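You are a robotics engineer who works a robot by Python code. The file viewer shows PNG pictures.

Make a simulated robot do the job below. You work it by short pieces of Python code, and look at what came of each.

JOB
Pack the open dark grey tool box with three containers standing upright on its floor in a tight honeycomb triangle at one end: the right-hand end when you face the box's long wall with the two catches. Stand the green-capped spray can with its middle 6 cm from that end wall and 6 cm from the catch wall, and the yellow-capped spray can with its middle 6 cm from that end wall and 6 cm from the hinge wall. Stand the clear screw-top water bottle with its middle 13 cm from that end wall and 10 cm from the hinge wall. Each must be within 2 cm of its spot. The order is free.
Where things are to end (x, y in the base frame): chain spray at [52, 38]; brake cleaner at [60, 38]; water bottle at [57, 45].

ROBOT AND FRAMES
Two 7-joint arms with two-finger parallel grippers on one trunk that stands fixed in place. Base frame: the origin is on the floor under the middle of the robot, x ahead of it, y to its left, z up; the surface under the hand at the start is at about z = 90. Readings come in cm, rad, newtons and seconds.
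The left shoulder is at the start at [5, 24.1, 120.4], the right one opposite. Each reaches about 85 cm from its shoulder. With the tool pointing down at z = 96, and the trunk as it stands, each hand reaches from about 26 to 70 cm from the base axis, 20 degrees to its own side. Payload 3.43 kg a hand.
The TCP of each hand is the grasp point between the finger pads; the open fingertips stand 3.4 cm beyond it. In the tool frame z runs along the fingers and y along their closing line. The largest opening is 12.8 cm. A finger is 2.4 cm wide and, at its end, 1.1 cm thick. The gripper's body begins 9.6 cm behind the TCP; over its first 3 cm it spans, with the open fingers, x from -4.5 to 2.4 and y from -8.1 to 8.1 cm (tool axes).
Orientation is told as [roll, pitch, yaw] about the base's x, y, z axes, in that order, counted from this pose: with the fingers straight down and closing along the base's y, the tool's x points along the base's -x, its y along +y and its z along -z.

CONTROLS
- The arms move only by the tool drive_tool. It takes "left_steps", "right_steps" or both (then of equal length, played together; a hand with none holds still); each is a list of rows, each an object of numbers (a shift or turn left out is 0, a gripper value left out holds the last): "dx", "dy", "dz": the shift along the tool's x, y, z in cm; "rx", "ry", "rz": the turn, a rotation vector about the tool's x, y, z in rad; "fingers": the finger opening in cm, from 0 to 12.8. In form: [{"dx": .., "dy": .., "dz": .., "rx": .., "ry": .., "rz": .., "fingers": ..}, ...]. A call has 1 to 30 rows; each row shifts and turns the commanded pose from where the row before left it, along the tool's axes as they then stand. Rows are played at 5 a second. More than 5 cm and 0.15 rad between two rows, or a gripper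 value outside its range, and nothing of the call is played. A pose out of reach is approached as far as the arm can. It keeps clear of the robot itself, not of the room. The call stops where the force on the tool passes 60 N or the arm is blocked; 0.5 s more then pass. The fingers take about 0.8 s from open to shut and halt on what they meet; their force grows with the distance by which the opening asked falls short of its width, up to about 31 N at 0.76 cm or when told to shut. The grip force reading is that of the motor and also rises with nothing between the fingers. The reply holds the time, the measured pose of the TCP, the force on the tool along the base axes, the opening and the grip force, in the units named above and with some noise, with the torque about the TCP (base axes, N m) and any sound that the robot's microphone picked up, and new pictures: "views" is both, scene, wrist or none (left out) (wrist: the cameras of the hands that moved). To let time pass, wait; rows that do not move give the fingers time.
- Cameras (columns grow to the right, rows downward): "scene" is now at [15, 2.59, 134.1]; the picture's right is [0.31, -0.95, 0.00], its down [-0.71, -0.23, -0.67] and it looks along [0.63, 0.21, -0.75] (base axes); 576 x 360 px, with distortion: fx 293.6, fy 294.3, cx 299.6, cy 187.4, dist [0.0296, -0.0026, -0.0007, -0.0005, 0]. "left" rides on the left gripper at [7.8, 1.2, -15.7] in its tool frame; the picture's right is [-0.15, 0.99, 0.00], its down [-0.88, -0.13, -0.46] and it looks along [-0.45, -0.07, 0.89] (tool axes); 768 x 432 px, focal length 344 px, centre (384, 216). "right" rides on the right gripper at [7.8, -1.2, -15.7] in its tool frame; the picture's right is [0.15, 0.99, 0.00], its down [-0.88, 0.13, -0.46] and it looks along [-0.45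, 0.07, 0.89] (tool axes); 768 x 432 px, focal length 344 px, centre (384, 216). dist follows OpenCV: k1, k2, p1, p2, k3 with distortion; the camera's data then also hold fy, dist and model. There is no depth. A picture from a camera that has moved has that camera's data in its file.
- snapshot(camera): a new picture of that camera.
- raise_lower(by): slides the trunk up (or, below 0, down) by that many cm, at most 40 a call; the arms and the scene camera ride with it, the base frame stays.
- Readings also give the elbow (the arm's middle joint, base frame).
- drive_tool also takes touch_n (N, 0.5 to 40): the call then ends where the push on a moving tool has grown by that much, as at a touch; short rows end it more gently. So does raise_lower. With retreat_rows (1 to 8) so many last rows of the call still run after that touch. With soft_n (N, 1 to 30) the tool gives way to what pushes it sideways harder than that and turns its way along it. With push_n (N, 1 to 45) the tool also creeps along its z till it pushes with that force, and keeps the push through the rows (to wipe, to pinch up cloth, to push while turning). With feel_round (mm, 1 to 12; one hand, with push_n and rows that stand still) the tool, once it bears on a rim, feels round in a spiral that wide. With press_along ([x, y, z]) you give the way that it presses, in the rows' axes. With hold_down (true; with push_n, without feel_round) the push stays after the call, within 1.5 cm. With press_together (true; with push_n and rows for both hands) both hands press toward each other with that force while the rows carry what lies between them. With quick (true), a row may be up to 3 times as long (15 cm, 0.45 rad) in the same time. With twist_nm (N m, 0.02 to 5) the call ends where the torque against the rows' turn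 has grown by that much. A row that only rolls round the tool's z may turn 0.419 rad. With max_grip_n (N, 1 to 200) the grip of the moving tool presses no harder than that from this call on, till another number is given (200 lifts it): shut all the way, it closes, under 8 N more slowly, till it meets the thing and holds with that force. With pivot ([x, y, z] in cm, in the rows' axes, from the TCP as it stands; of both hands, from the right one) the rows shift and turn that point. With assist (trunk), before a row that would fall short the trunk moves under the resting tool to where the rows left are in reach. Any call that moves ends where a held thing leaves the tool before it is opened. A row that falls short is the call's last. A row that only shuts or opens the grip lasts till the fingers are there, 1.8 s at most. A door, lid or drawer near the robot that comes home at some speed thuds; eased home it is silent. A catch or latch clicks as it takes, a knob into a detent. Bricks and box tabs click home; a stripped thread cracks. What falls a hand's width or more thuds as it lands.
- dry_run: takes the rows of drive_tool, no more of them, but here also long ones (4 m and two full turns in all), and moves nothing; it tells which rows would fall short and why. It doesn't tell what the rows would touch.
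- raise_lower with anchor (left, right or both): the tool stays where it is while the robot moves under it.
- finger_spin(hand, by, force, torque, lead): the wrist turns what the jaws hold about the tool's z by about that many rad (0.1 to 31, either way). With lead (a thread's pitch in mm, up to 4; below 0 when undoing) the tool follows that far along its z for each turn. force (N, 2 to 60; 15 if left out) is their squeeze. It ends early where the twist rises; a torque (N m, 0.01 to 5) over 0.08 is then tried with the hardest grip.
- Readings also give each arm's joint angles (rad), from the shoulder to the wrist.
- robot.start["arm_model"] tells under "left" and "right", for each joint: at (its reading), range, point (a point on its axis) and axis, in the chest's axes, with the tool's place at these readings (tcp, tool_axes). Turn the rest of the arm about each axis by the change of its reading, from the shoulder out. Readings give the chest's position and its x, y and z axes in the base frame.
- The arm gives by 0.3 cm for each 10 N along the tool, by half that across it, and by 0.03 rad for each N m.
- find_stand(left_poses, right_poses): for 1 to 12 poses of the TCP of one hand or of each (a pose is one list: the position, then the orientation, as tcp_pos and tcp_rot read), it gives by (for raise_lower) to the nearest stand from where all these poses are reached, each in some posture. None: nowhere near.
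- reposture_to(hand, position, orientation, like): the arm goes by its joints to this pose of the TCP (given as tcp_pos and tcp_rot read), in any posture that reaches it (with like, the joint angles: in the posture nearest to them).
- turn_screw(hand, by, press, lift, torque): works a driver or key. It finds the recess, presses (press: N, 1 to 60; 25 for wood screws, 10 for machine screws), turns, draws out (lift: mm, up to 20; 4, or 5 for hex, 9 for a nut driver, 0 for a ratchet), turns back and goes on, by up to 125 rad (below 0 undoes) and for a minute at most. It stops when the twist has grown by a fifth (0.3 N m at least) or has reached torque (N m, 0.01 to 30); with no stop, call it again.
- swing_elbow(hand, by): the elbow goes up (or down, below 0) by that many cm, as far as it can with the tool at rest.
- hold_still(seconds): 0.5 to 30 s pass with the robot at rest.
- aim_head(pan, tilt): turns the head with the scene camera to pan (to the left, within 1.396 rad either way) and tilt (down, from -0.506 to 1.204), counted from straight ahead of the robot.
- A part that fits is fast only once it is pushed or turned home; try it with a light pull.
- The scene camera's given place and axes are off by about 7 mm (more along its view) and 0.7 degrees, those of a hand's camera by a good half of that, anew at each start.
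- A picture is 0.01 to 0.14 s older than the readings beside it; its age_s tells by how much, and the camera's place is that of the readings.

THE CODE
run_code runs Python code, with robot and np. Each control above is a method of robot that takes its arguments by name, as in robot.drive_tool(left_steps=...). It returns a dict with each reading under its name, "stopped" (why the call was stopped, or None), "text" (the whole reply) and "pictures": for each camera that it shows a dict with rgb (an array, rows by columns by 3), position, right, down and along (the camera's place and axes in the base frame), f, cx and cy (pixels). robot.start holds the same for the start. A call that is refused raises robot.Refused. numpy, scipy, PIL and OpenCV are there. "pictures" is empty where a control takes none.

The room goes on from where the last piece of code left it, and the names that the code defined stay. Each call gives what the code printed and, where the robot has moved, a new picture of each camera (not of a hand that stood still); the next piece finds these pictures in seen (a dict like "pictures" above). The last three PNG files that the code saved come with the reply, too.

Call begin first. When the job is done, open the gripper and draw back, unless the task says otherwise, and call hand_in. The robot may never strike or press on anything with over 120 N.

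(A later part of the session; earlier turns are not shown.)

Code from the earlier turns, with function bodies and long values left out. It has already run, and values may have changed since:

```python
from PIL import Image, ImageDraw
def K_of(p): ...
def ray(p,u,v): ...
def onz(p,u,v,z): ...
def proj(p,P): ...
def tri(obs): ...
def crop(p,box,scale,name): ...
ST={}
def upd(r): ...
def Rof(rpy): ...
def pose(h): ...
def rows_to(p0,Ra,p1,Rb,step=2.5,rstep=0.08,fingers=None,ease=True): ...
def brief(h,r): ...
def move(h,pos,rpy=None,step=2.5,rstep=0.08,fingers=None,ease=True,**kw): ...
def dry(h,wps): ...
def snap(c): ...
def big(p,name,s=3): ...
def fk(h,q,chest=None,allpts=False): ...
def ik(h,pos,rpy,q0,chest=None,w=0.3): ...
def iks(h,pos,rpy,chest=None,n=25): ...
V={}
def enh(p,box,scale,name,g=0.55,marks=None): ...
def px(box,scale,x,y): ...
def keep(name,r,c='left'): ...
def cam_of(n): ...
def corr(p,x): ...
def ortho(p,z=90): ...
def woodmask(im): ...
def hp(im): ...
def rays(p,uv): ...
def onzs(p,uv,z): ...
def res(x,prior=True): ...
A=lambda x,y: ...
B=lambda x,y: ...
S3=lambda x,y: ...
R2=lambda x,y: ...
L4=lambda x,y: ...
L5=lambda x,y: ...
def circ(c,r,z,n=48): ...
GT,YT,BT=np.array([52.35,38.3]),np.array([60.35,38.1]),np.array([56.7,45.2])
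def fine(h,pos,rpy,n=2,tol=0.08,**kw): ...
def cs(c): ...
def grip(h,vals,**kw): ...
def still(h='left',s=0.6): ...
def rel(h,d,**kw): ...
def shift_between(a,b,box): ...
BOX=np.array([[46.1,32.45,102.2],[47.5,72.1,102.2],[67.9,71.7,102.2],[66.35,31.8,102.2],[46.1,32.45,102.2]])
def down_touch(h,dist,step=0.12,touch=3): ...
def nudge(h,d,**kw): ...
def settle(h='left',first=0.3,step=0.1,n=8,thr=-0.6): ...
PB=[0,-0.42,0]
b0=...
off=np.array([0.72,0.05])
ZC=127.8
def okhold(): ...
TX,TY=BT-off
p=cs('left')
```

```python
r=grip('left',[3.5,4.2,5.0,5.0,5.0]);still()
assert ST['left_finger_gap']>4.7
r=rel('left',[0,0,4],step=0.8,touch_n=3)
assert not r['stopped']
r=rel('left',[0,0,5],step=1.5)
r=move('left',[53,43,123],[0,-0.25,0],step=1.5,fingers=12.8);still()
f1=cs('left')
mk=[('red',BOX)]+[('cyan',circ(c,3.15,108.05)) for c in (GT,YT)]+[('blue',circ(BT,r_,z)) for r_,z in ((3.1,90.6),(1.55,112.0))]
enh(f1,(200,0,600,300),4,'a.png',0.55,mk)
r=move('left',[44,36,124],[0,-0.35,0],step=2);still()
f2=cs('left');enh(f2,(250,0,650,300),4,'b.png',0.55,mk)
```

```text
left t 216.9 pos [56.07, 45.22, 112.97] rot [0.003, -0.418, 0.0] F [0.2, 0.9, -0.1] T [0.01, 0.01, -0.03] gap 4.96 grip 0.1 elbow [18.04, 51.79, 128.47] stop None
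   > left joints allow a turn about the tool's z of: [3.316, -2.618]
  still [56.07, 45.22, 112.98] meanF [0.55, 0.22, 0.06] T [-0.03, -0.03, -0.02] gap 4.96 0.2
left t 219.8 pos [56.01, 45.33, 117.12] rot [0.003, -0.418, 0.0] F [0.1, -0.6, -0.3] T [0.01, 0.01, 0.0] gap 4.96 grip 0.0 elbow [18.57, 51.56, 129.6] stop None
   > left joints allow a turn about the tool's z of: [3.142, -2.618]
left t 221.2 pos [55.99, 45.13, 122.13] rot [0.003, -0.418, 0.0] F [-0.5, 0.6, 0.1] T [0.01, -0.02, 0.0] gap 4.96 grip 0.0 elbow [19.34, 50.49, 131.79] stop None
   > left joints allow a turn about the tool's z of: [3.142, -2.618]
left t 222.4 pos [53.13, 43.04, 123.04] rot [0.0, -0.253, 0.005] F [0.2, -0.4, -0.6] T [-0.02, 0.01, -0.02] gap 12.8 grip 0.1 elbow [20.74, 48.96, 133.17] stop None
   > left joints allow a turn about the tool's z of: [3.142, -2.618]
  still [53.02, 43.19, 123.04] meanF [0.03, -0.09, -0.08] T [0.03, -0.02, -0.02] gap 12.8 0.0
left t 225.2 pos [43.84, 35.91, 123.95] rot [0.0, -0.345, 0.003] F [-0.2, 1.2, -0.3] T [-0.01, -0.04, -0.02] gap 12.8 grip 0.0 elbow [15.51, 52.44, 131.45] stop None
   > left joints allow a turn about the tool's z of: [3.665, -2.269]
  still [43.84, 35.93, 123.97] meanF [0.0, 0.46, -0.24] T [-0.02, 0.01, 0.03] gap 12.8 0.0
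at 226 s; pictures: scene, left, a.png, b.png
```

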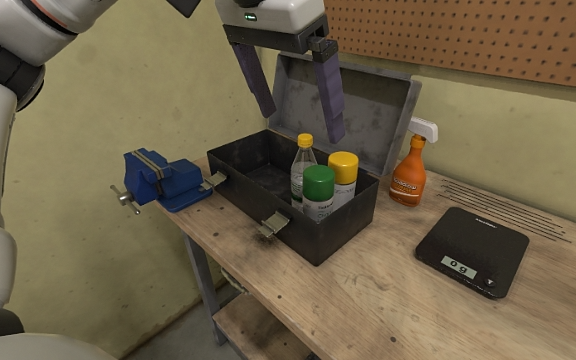

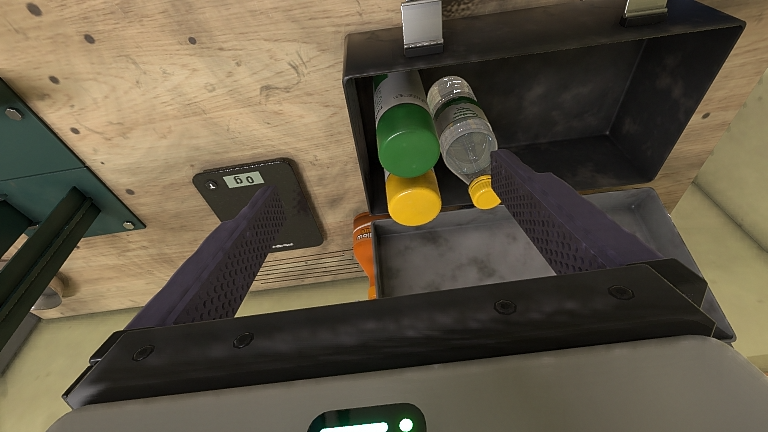

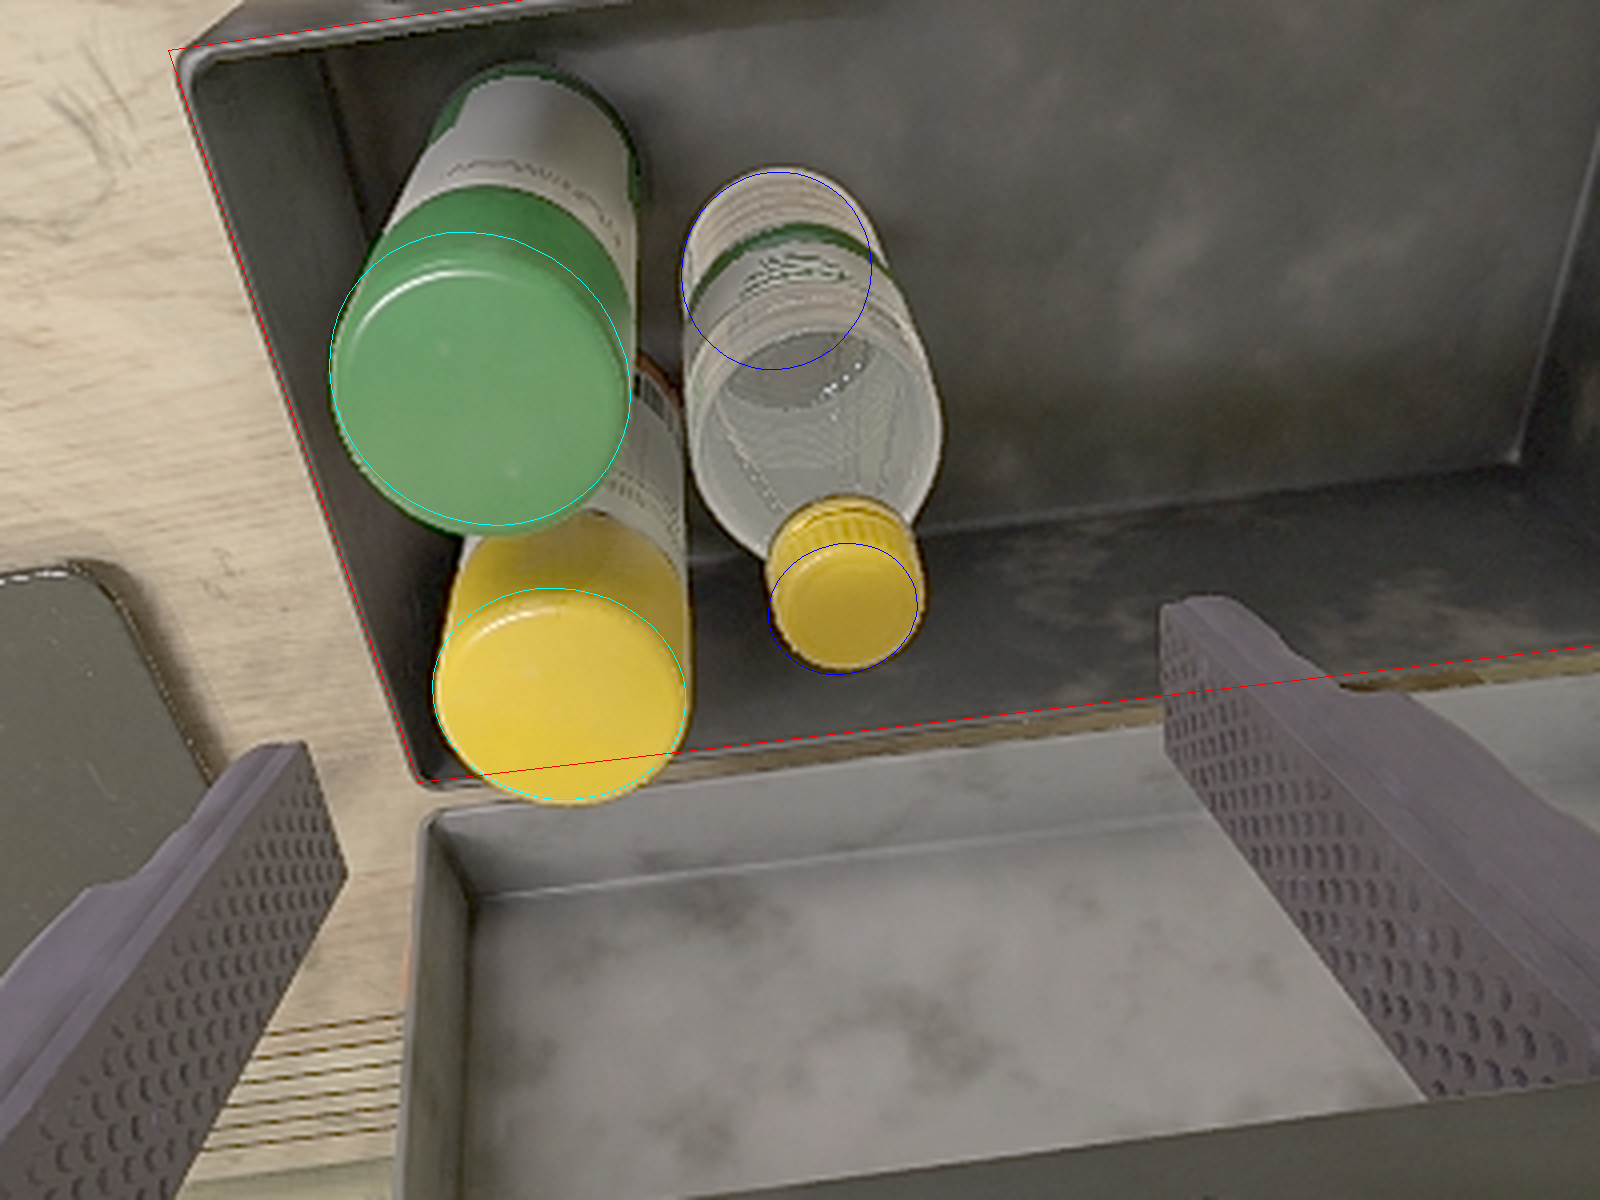

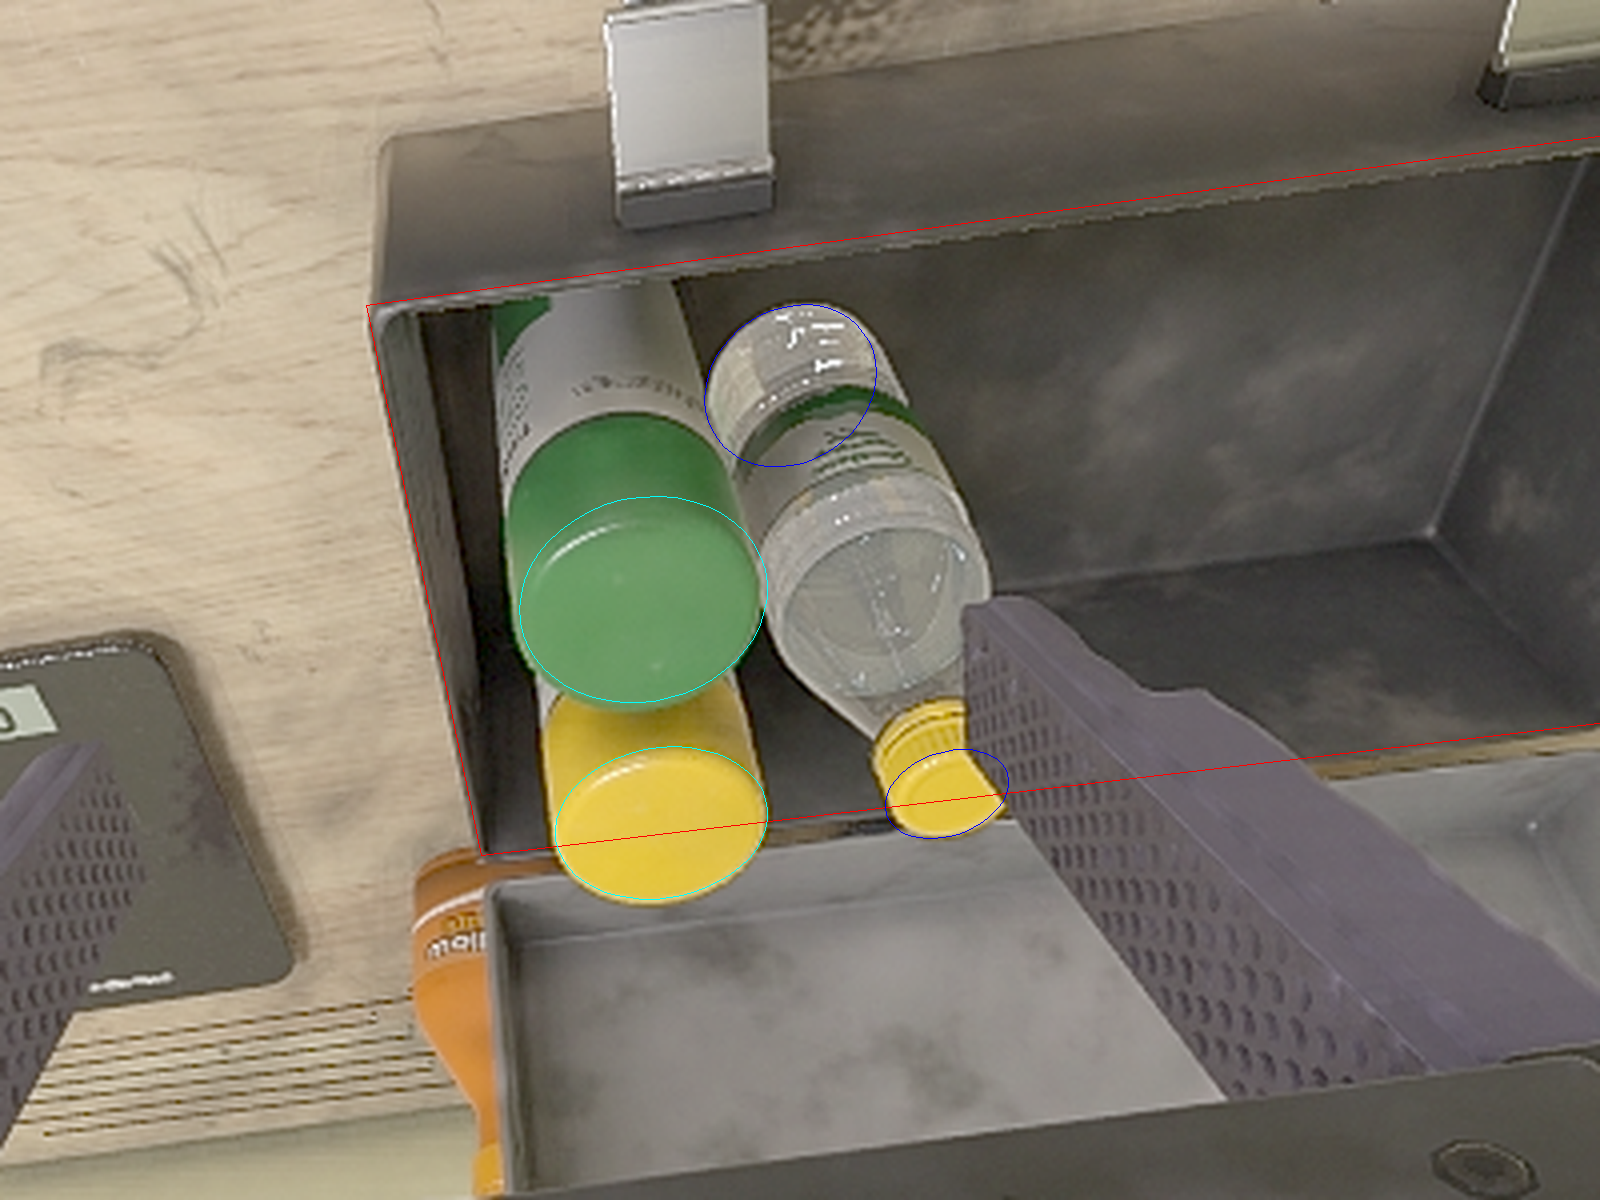

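```python
F1=lambda x,y:(f1,)+px((200,0),4,x,y)
F2=lambda x,y:(f2,)+px((250,0),4,x,y)
FR=onz(*F1(178,58),102.2)[:2];BR=onz(*F1(418,788),102.2)[:2];print(FR,BR)
n=(BR-FR)/np.linalg.norm(BR-FR);e=np.array([-n[1],n[0]])
for nm,o,z in (('green',[F1(480,392),F2(642,608)],108.2),('yellow',[F1(560,701),F2(660,828)],108.2),('bottle',[F1(845,610),F2(947,796)],112.0)):
    c=np.mean([onz(*a,z)[:2] for a in o],0)
    print(nm,c,'end',round((c-FR)@e,1),'catch',round((c-FR)@n,1),'hinge',round((BR-c)@n,1))
r=move('left',[35,33,124],[0,-0.5,0],step=2)
r=upd(robot.aim_head(pan=0.35,tilt=0.75));still(s=2)
Image.fromarray(np.vstack([V['s3']['rgb'],snap('scene')['rgb']])).resize((1152,1440),Image.LANCZOS).save('a.png')
```

```text
[46.27 32.59] [66.55 31.73]
green [52.32 38.26] end 5.9 catch 5.8 hinge 14.5
yellow [60.25 38.09] end 6.1 catch 13.7 hinge 6.6
bottle [56.7  45.23] end 13.1 catch 9.9 hinge 10.4
left t 227.6 pos [35.0, 33.06, 124.09] rot [-0.003, -0.504, -0.001] F [0.6, -0.3, -0.3] T [0.01, 0.01, 0.0] gap 12.8 grip 0.2 elbow [10.11, 54.21, 128.34] stop None
   > left joints allow a turn about the tool's z of: [3.84, -2.094]
  still [35.01, 33.09, 124.13] meanF [-0.07, -0.18, 0.13] T [0.01, -0.01, 0.01] gap 12.8 0.0
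at 231 s; pictures: scene, left, a.png
```

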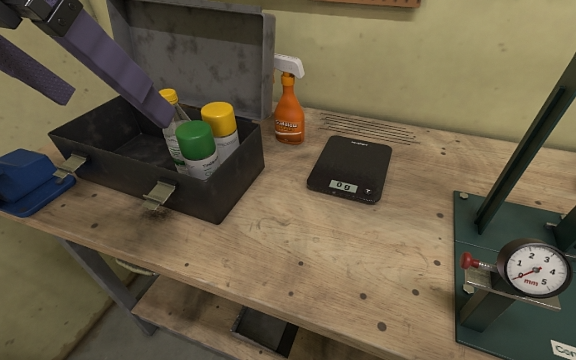

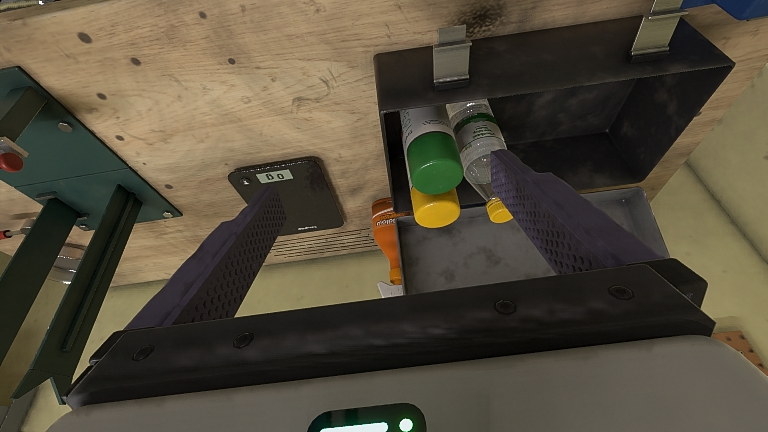

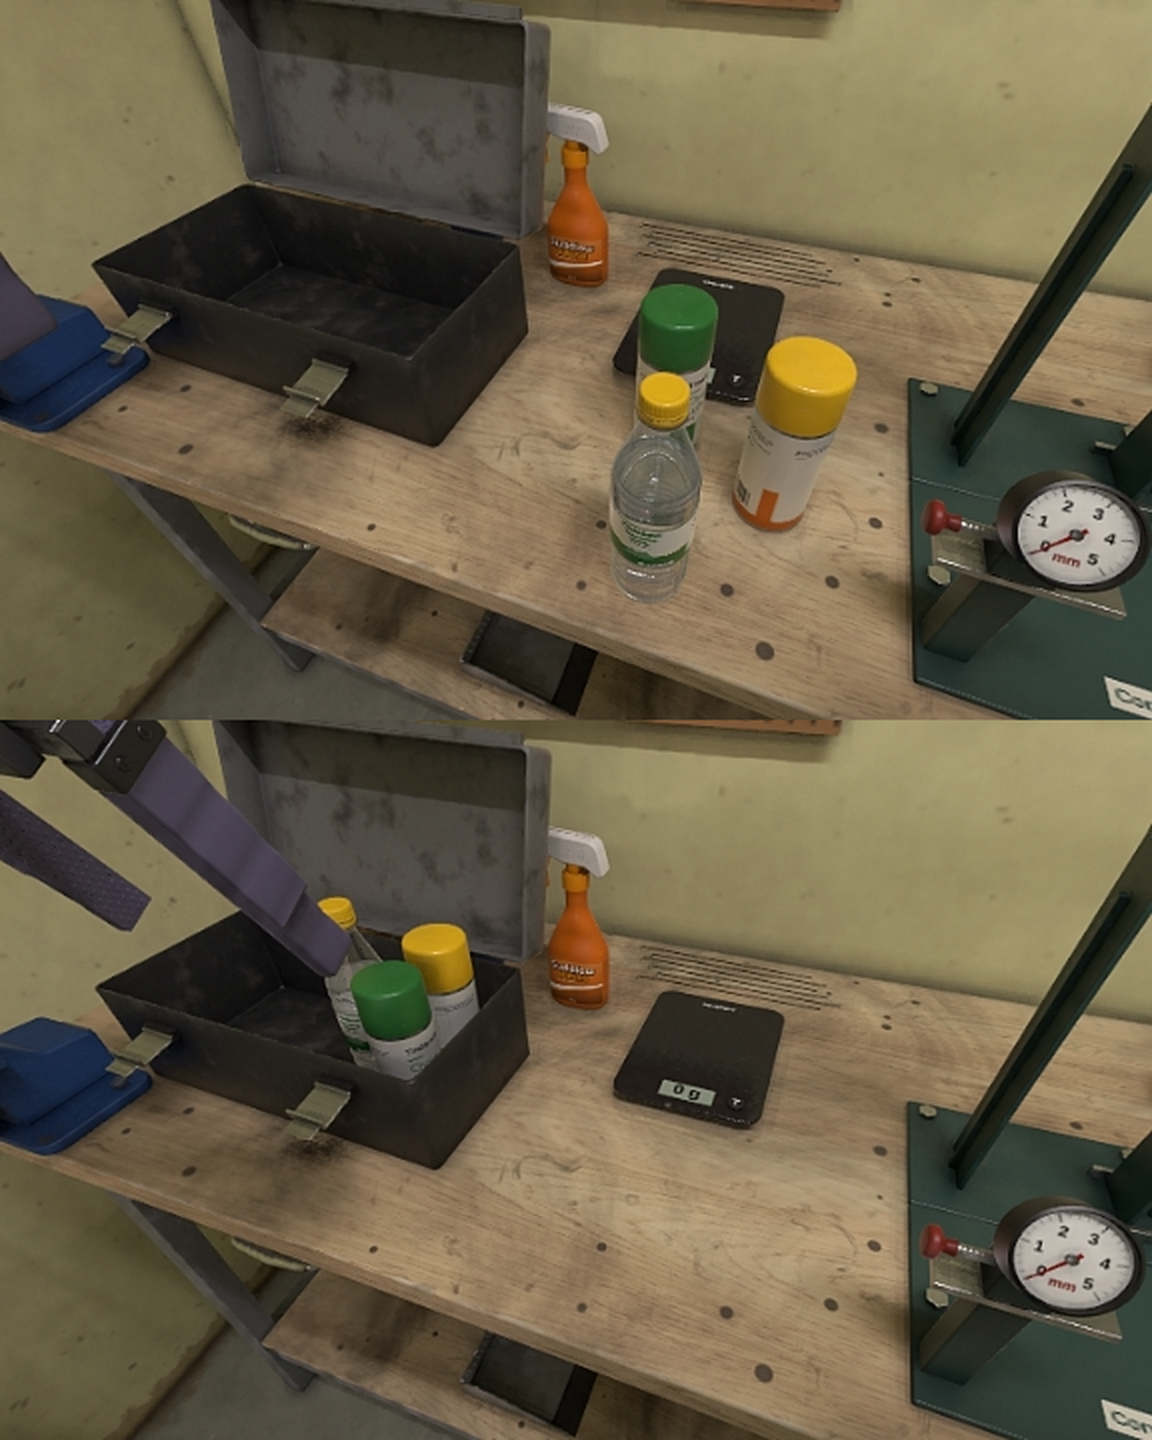

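Request:
hand_in()

```text
Handed in.
```

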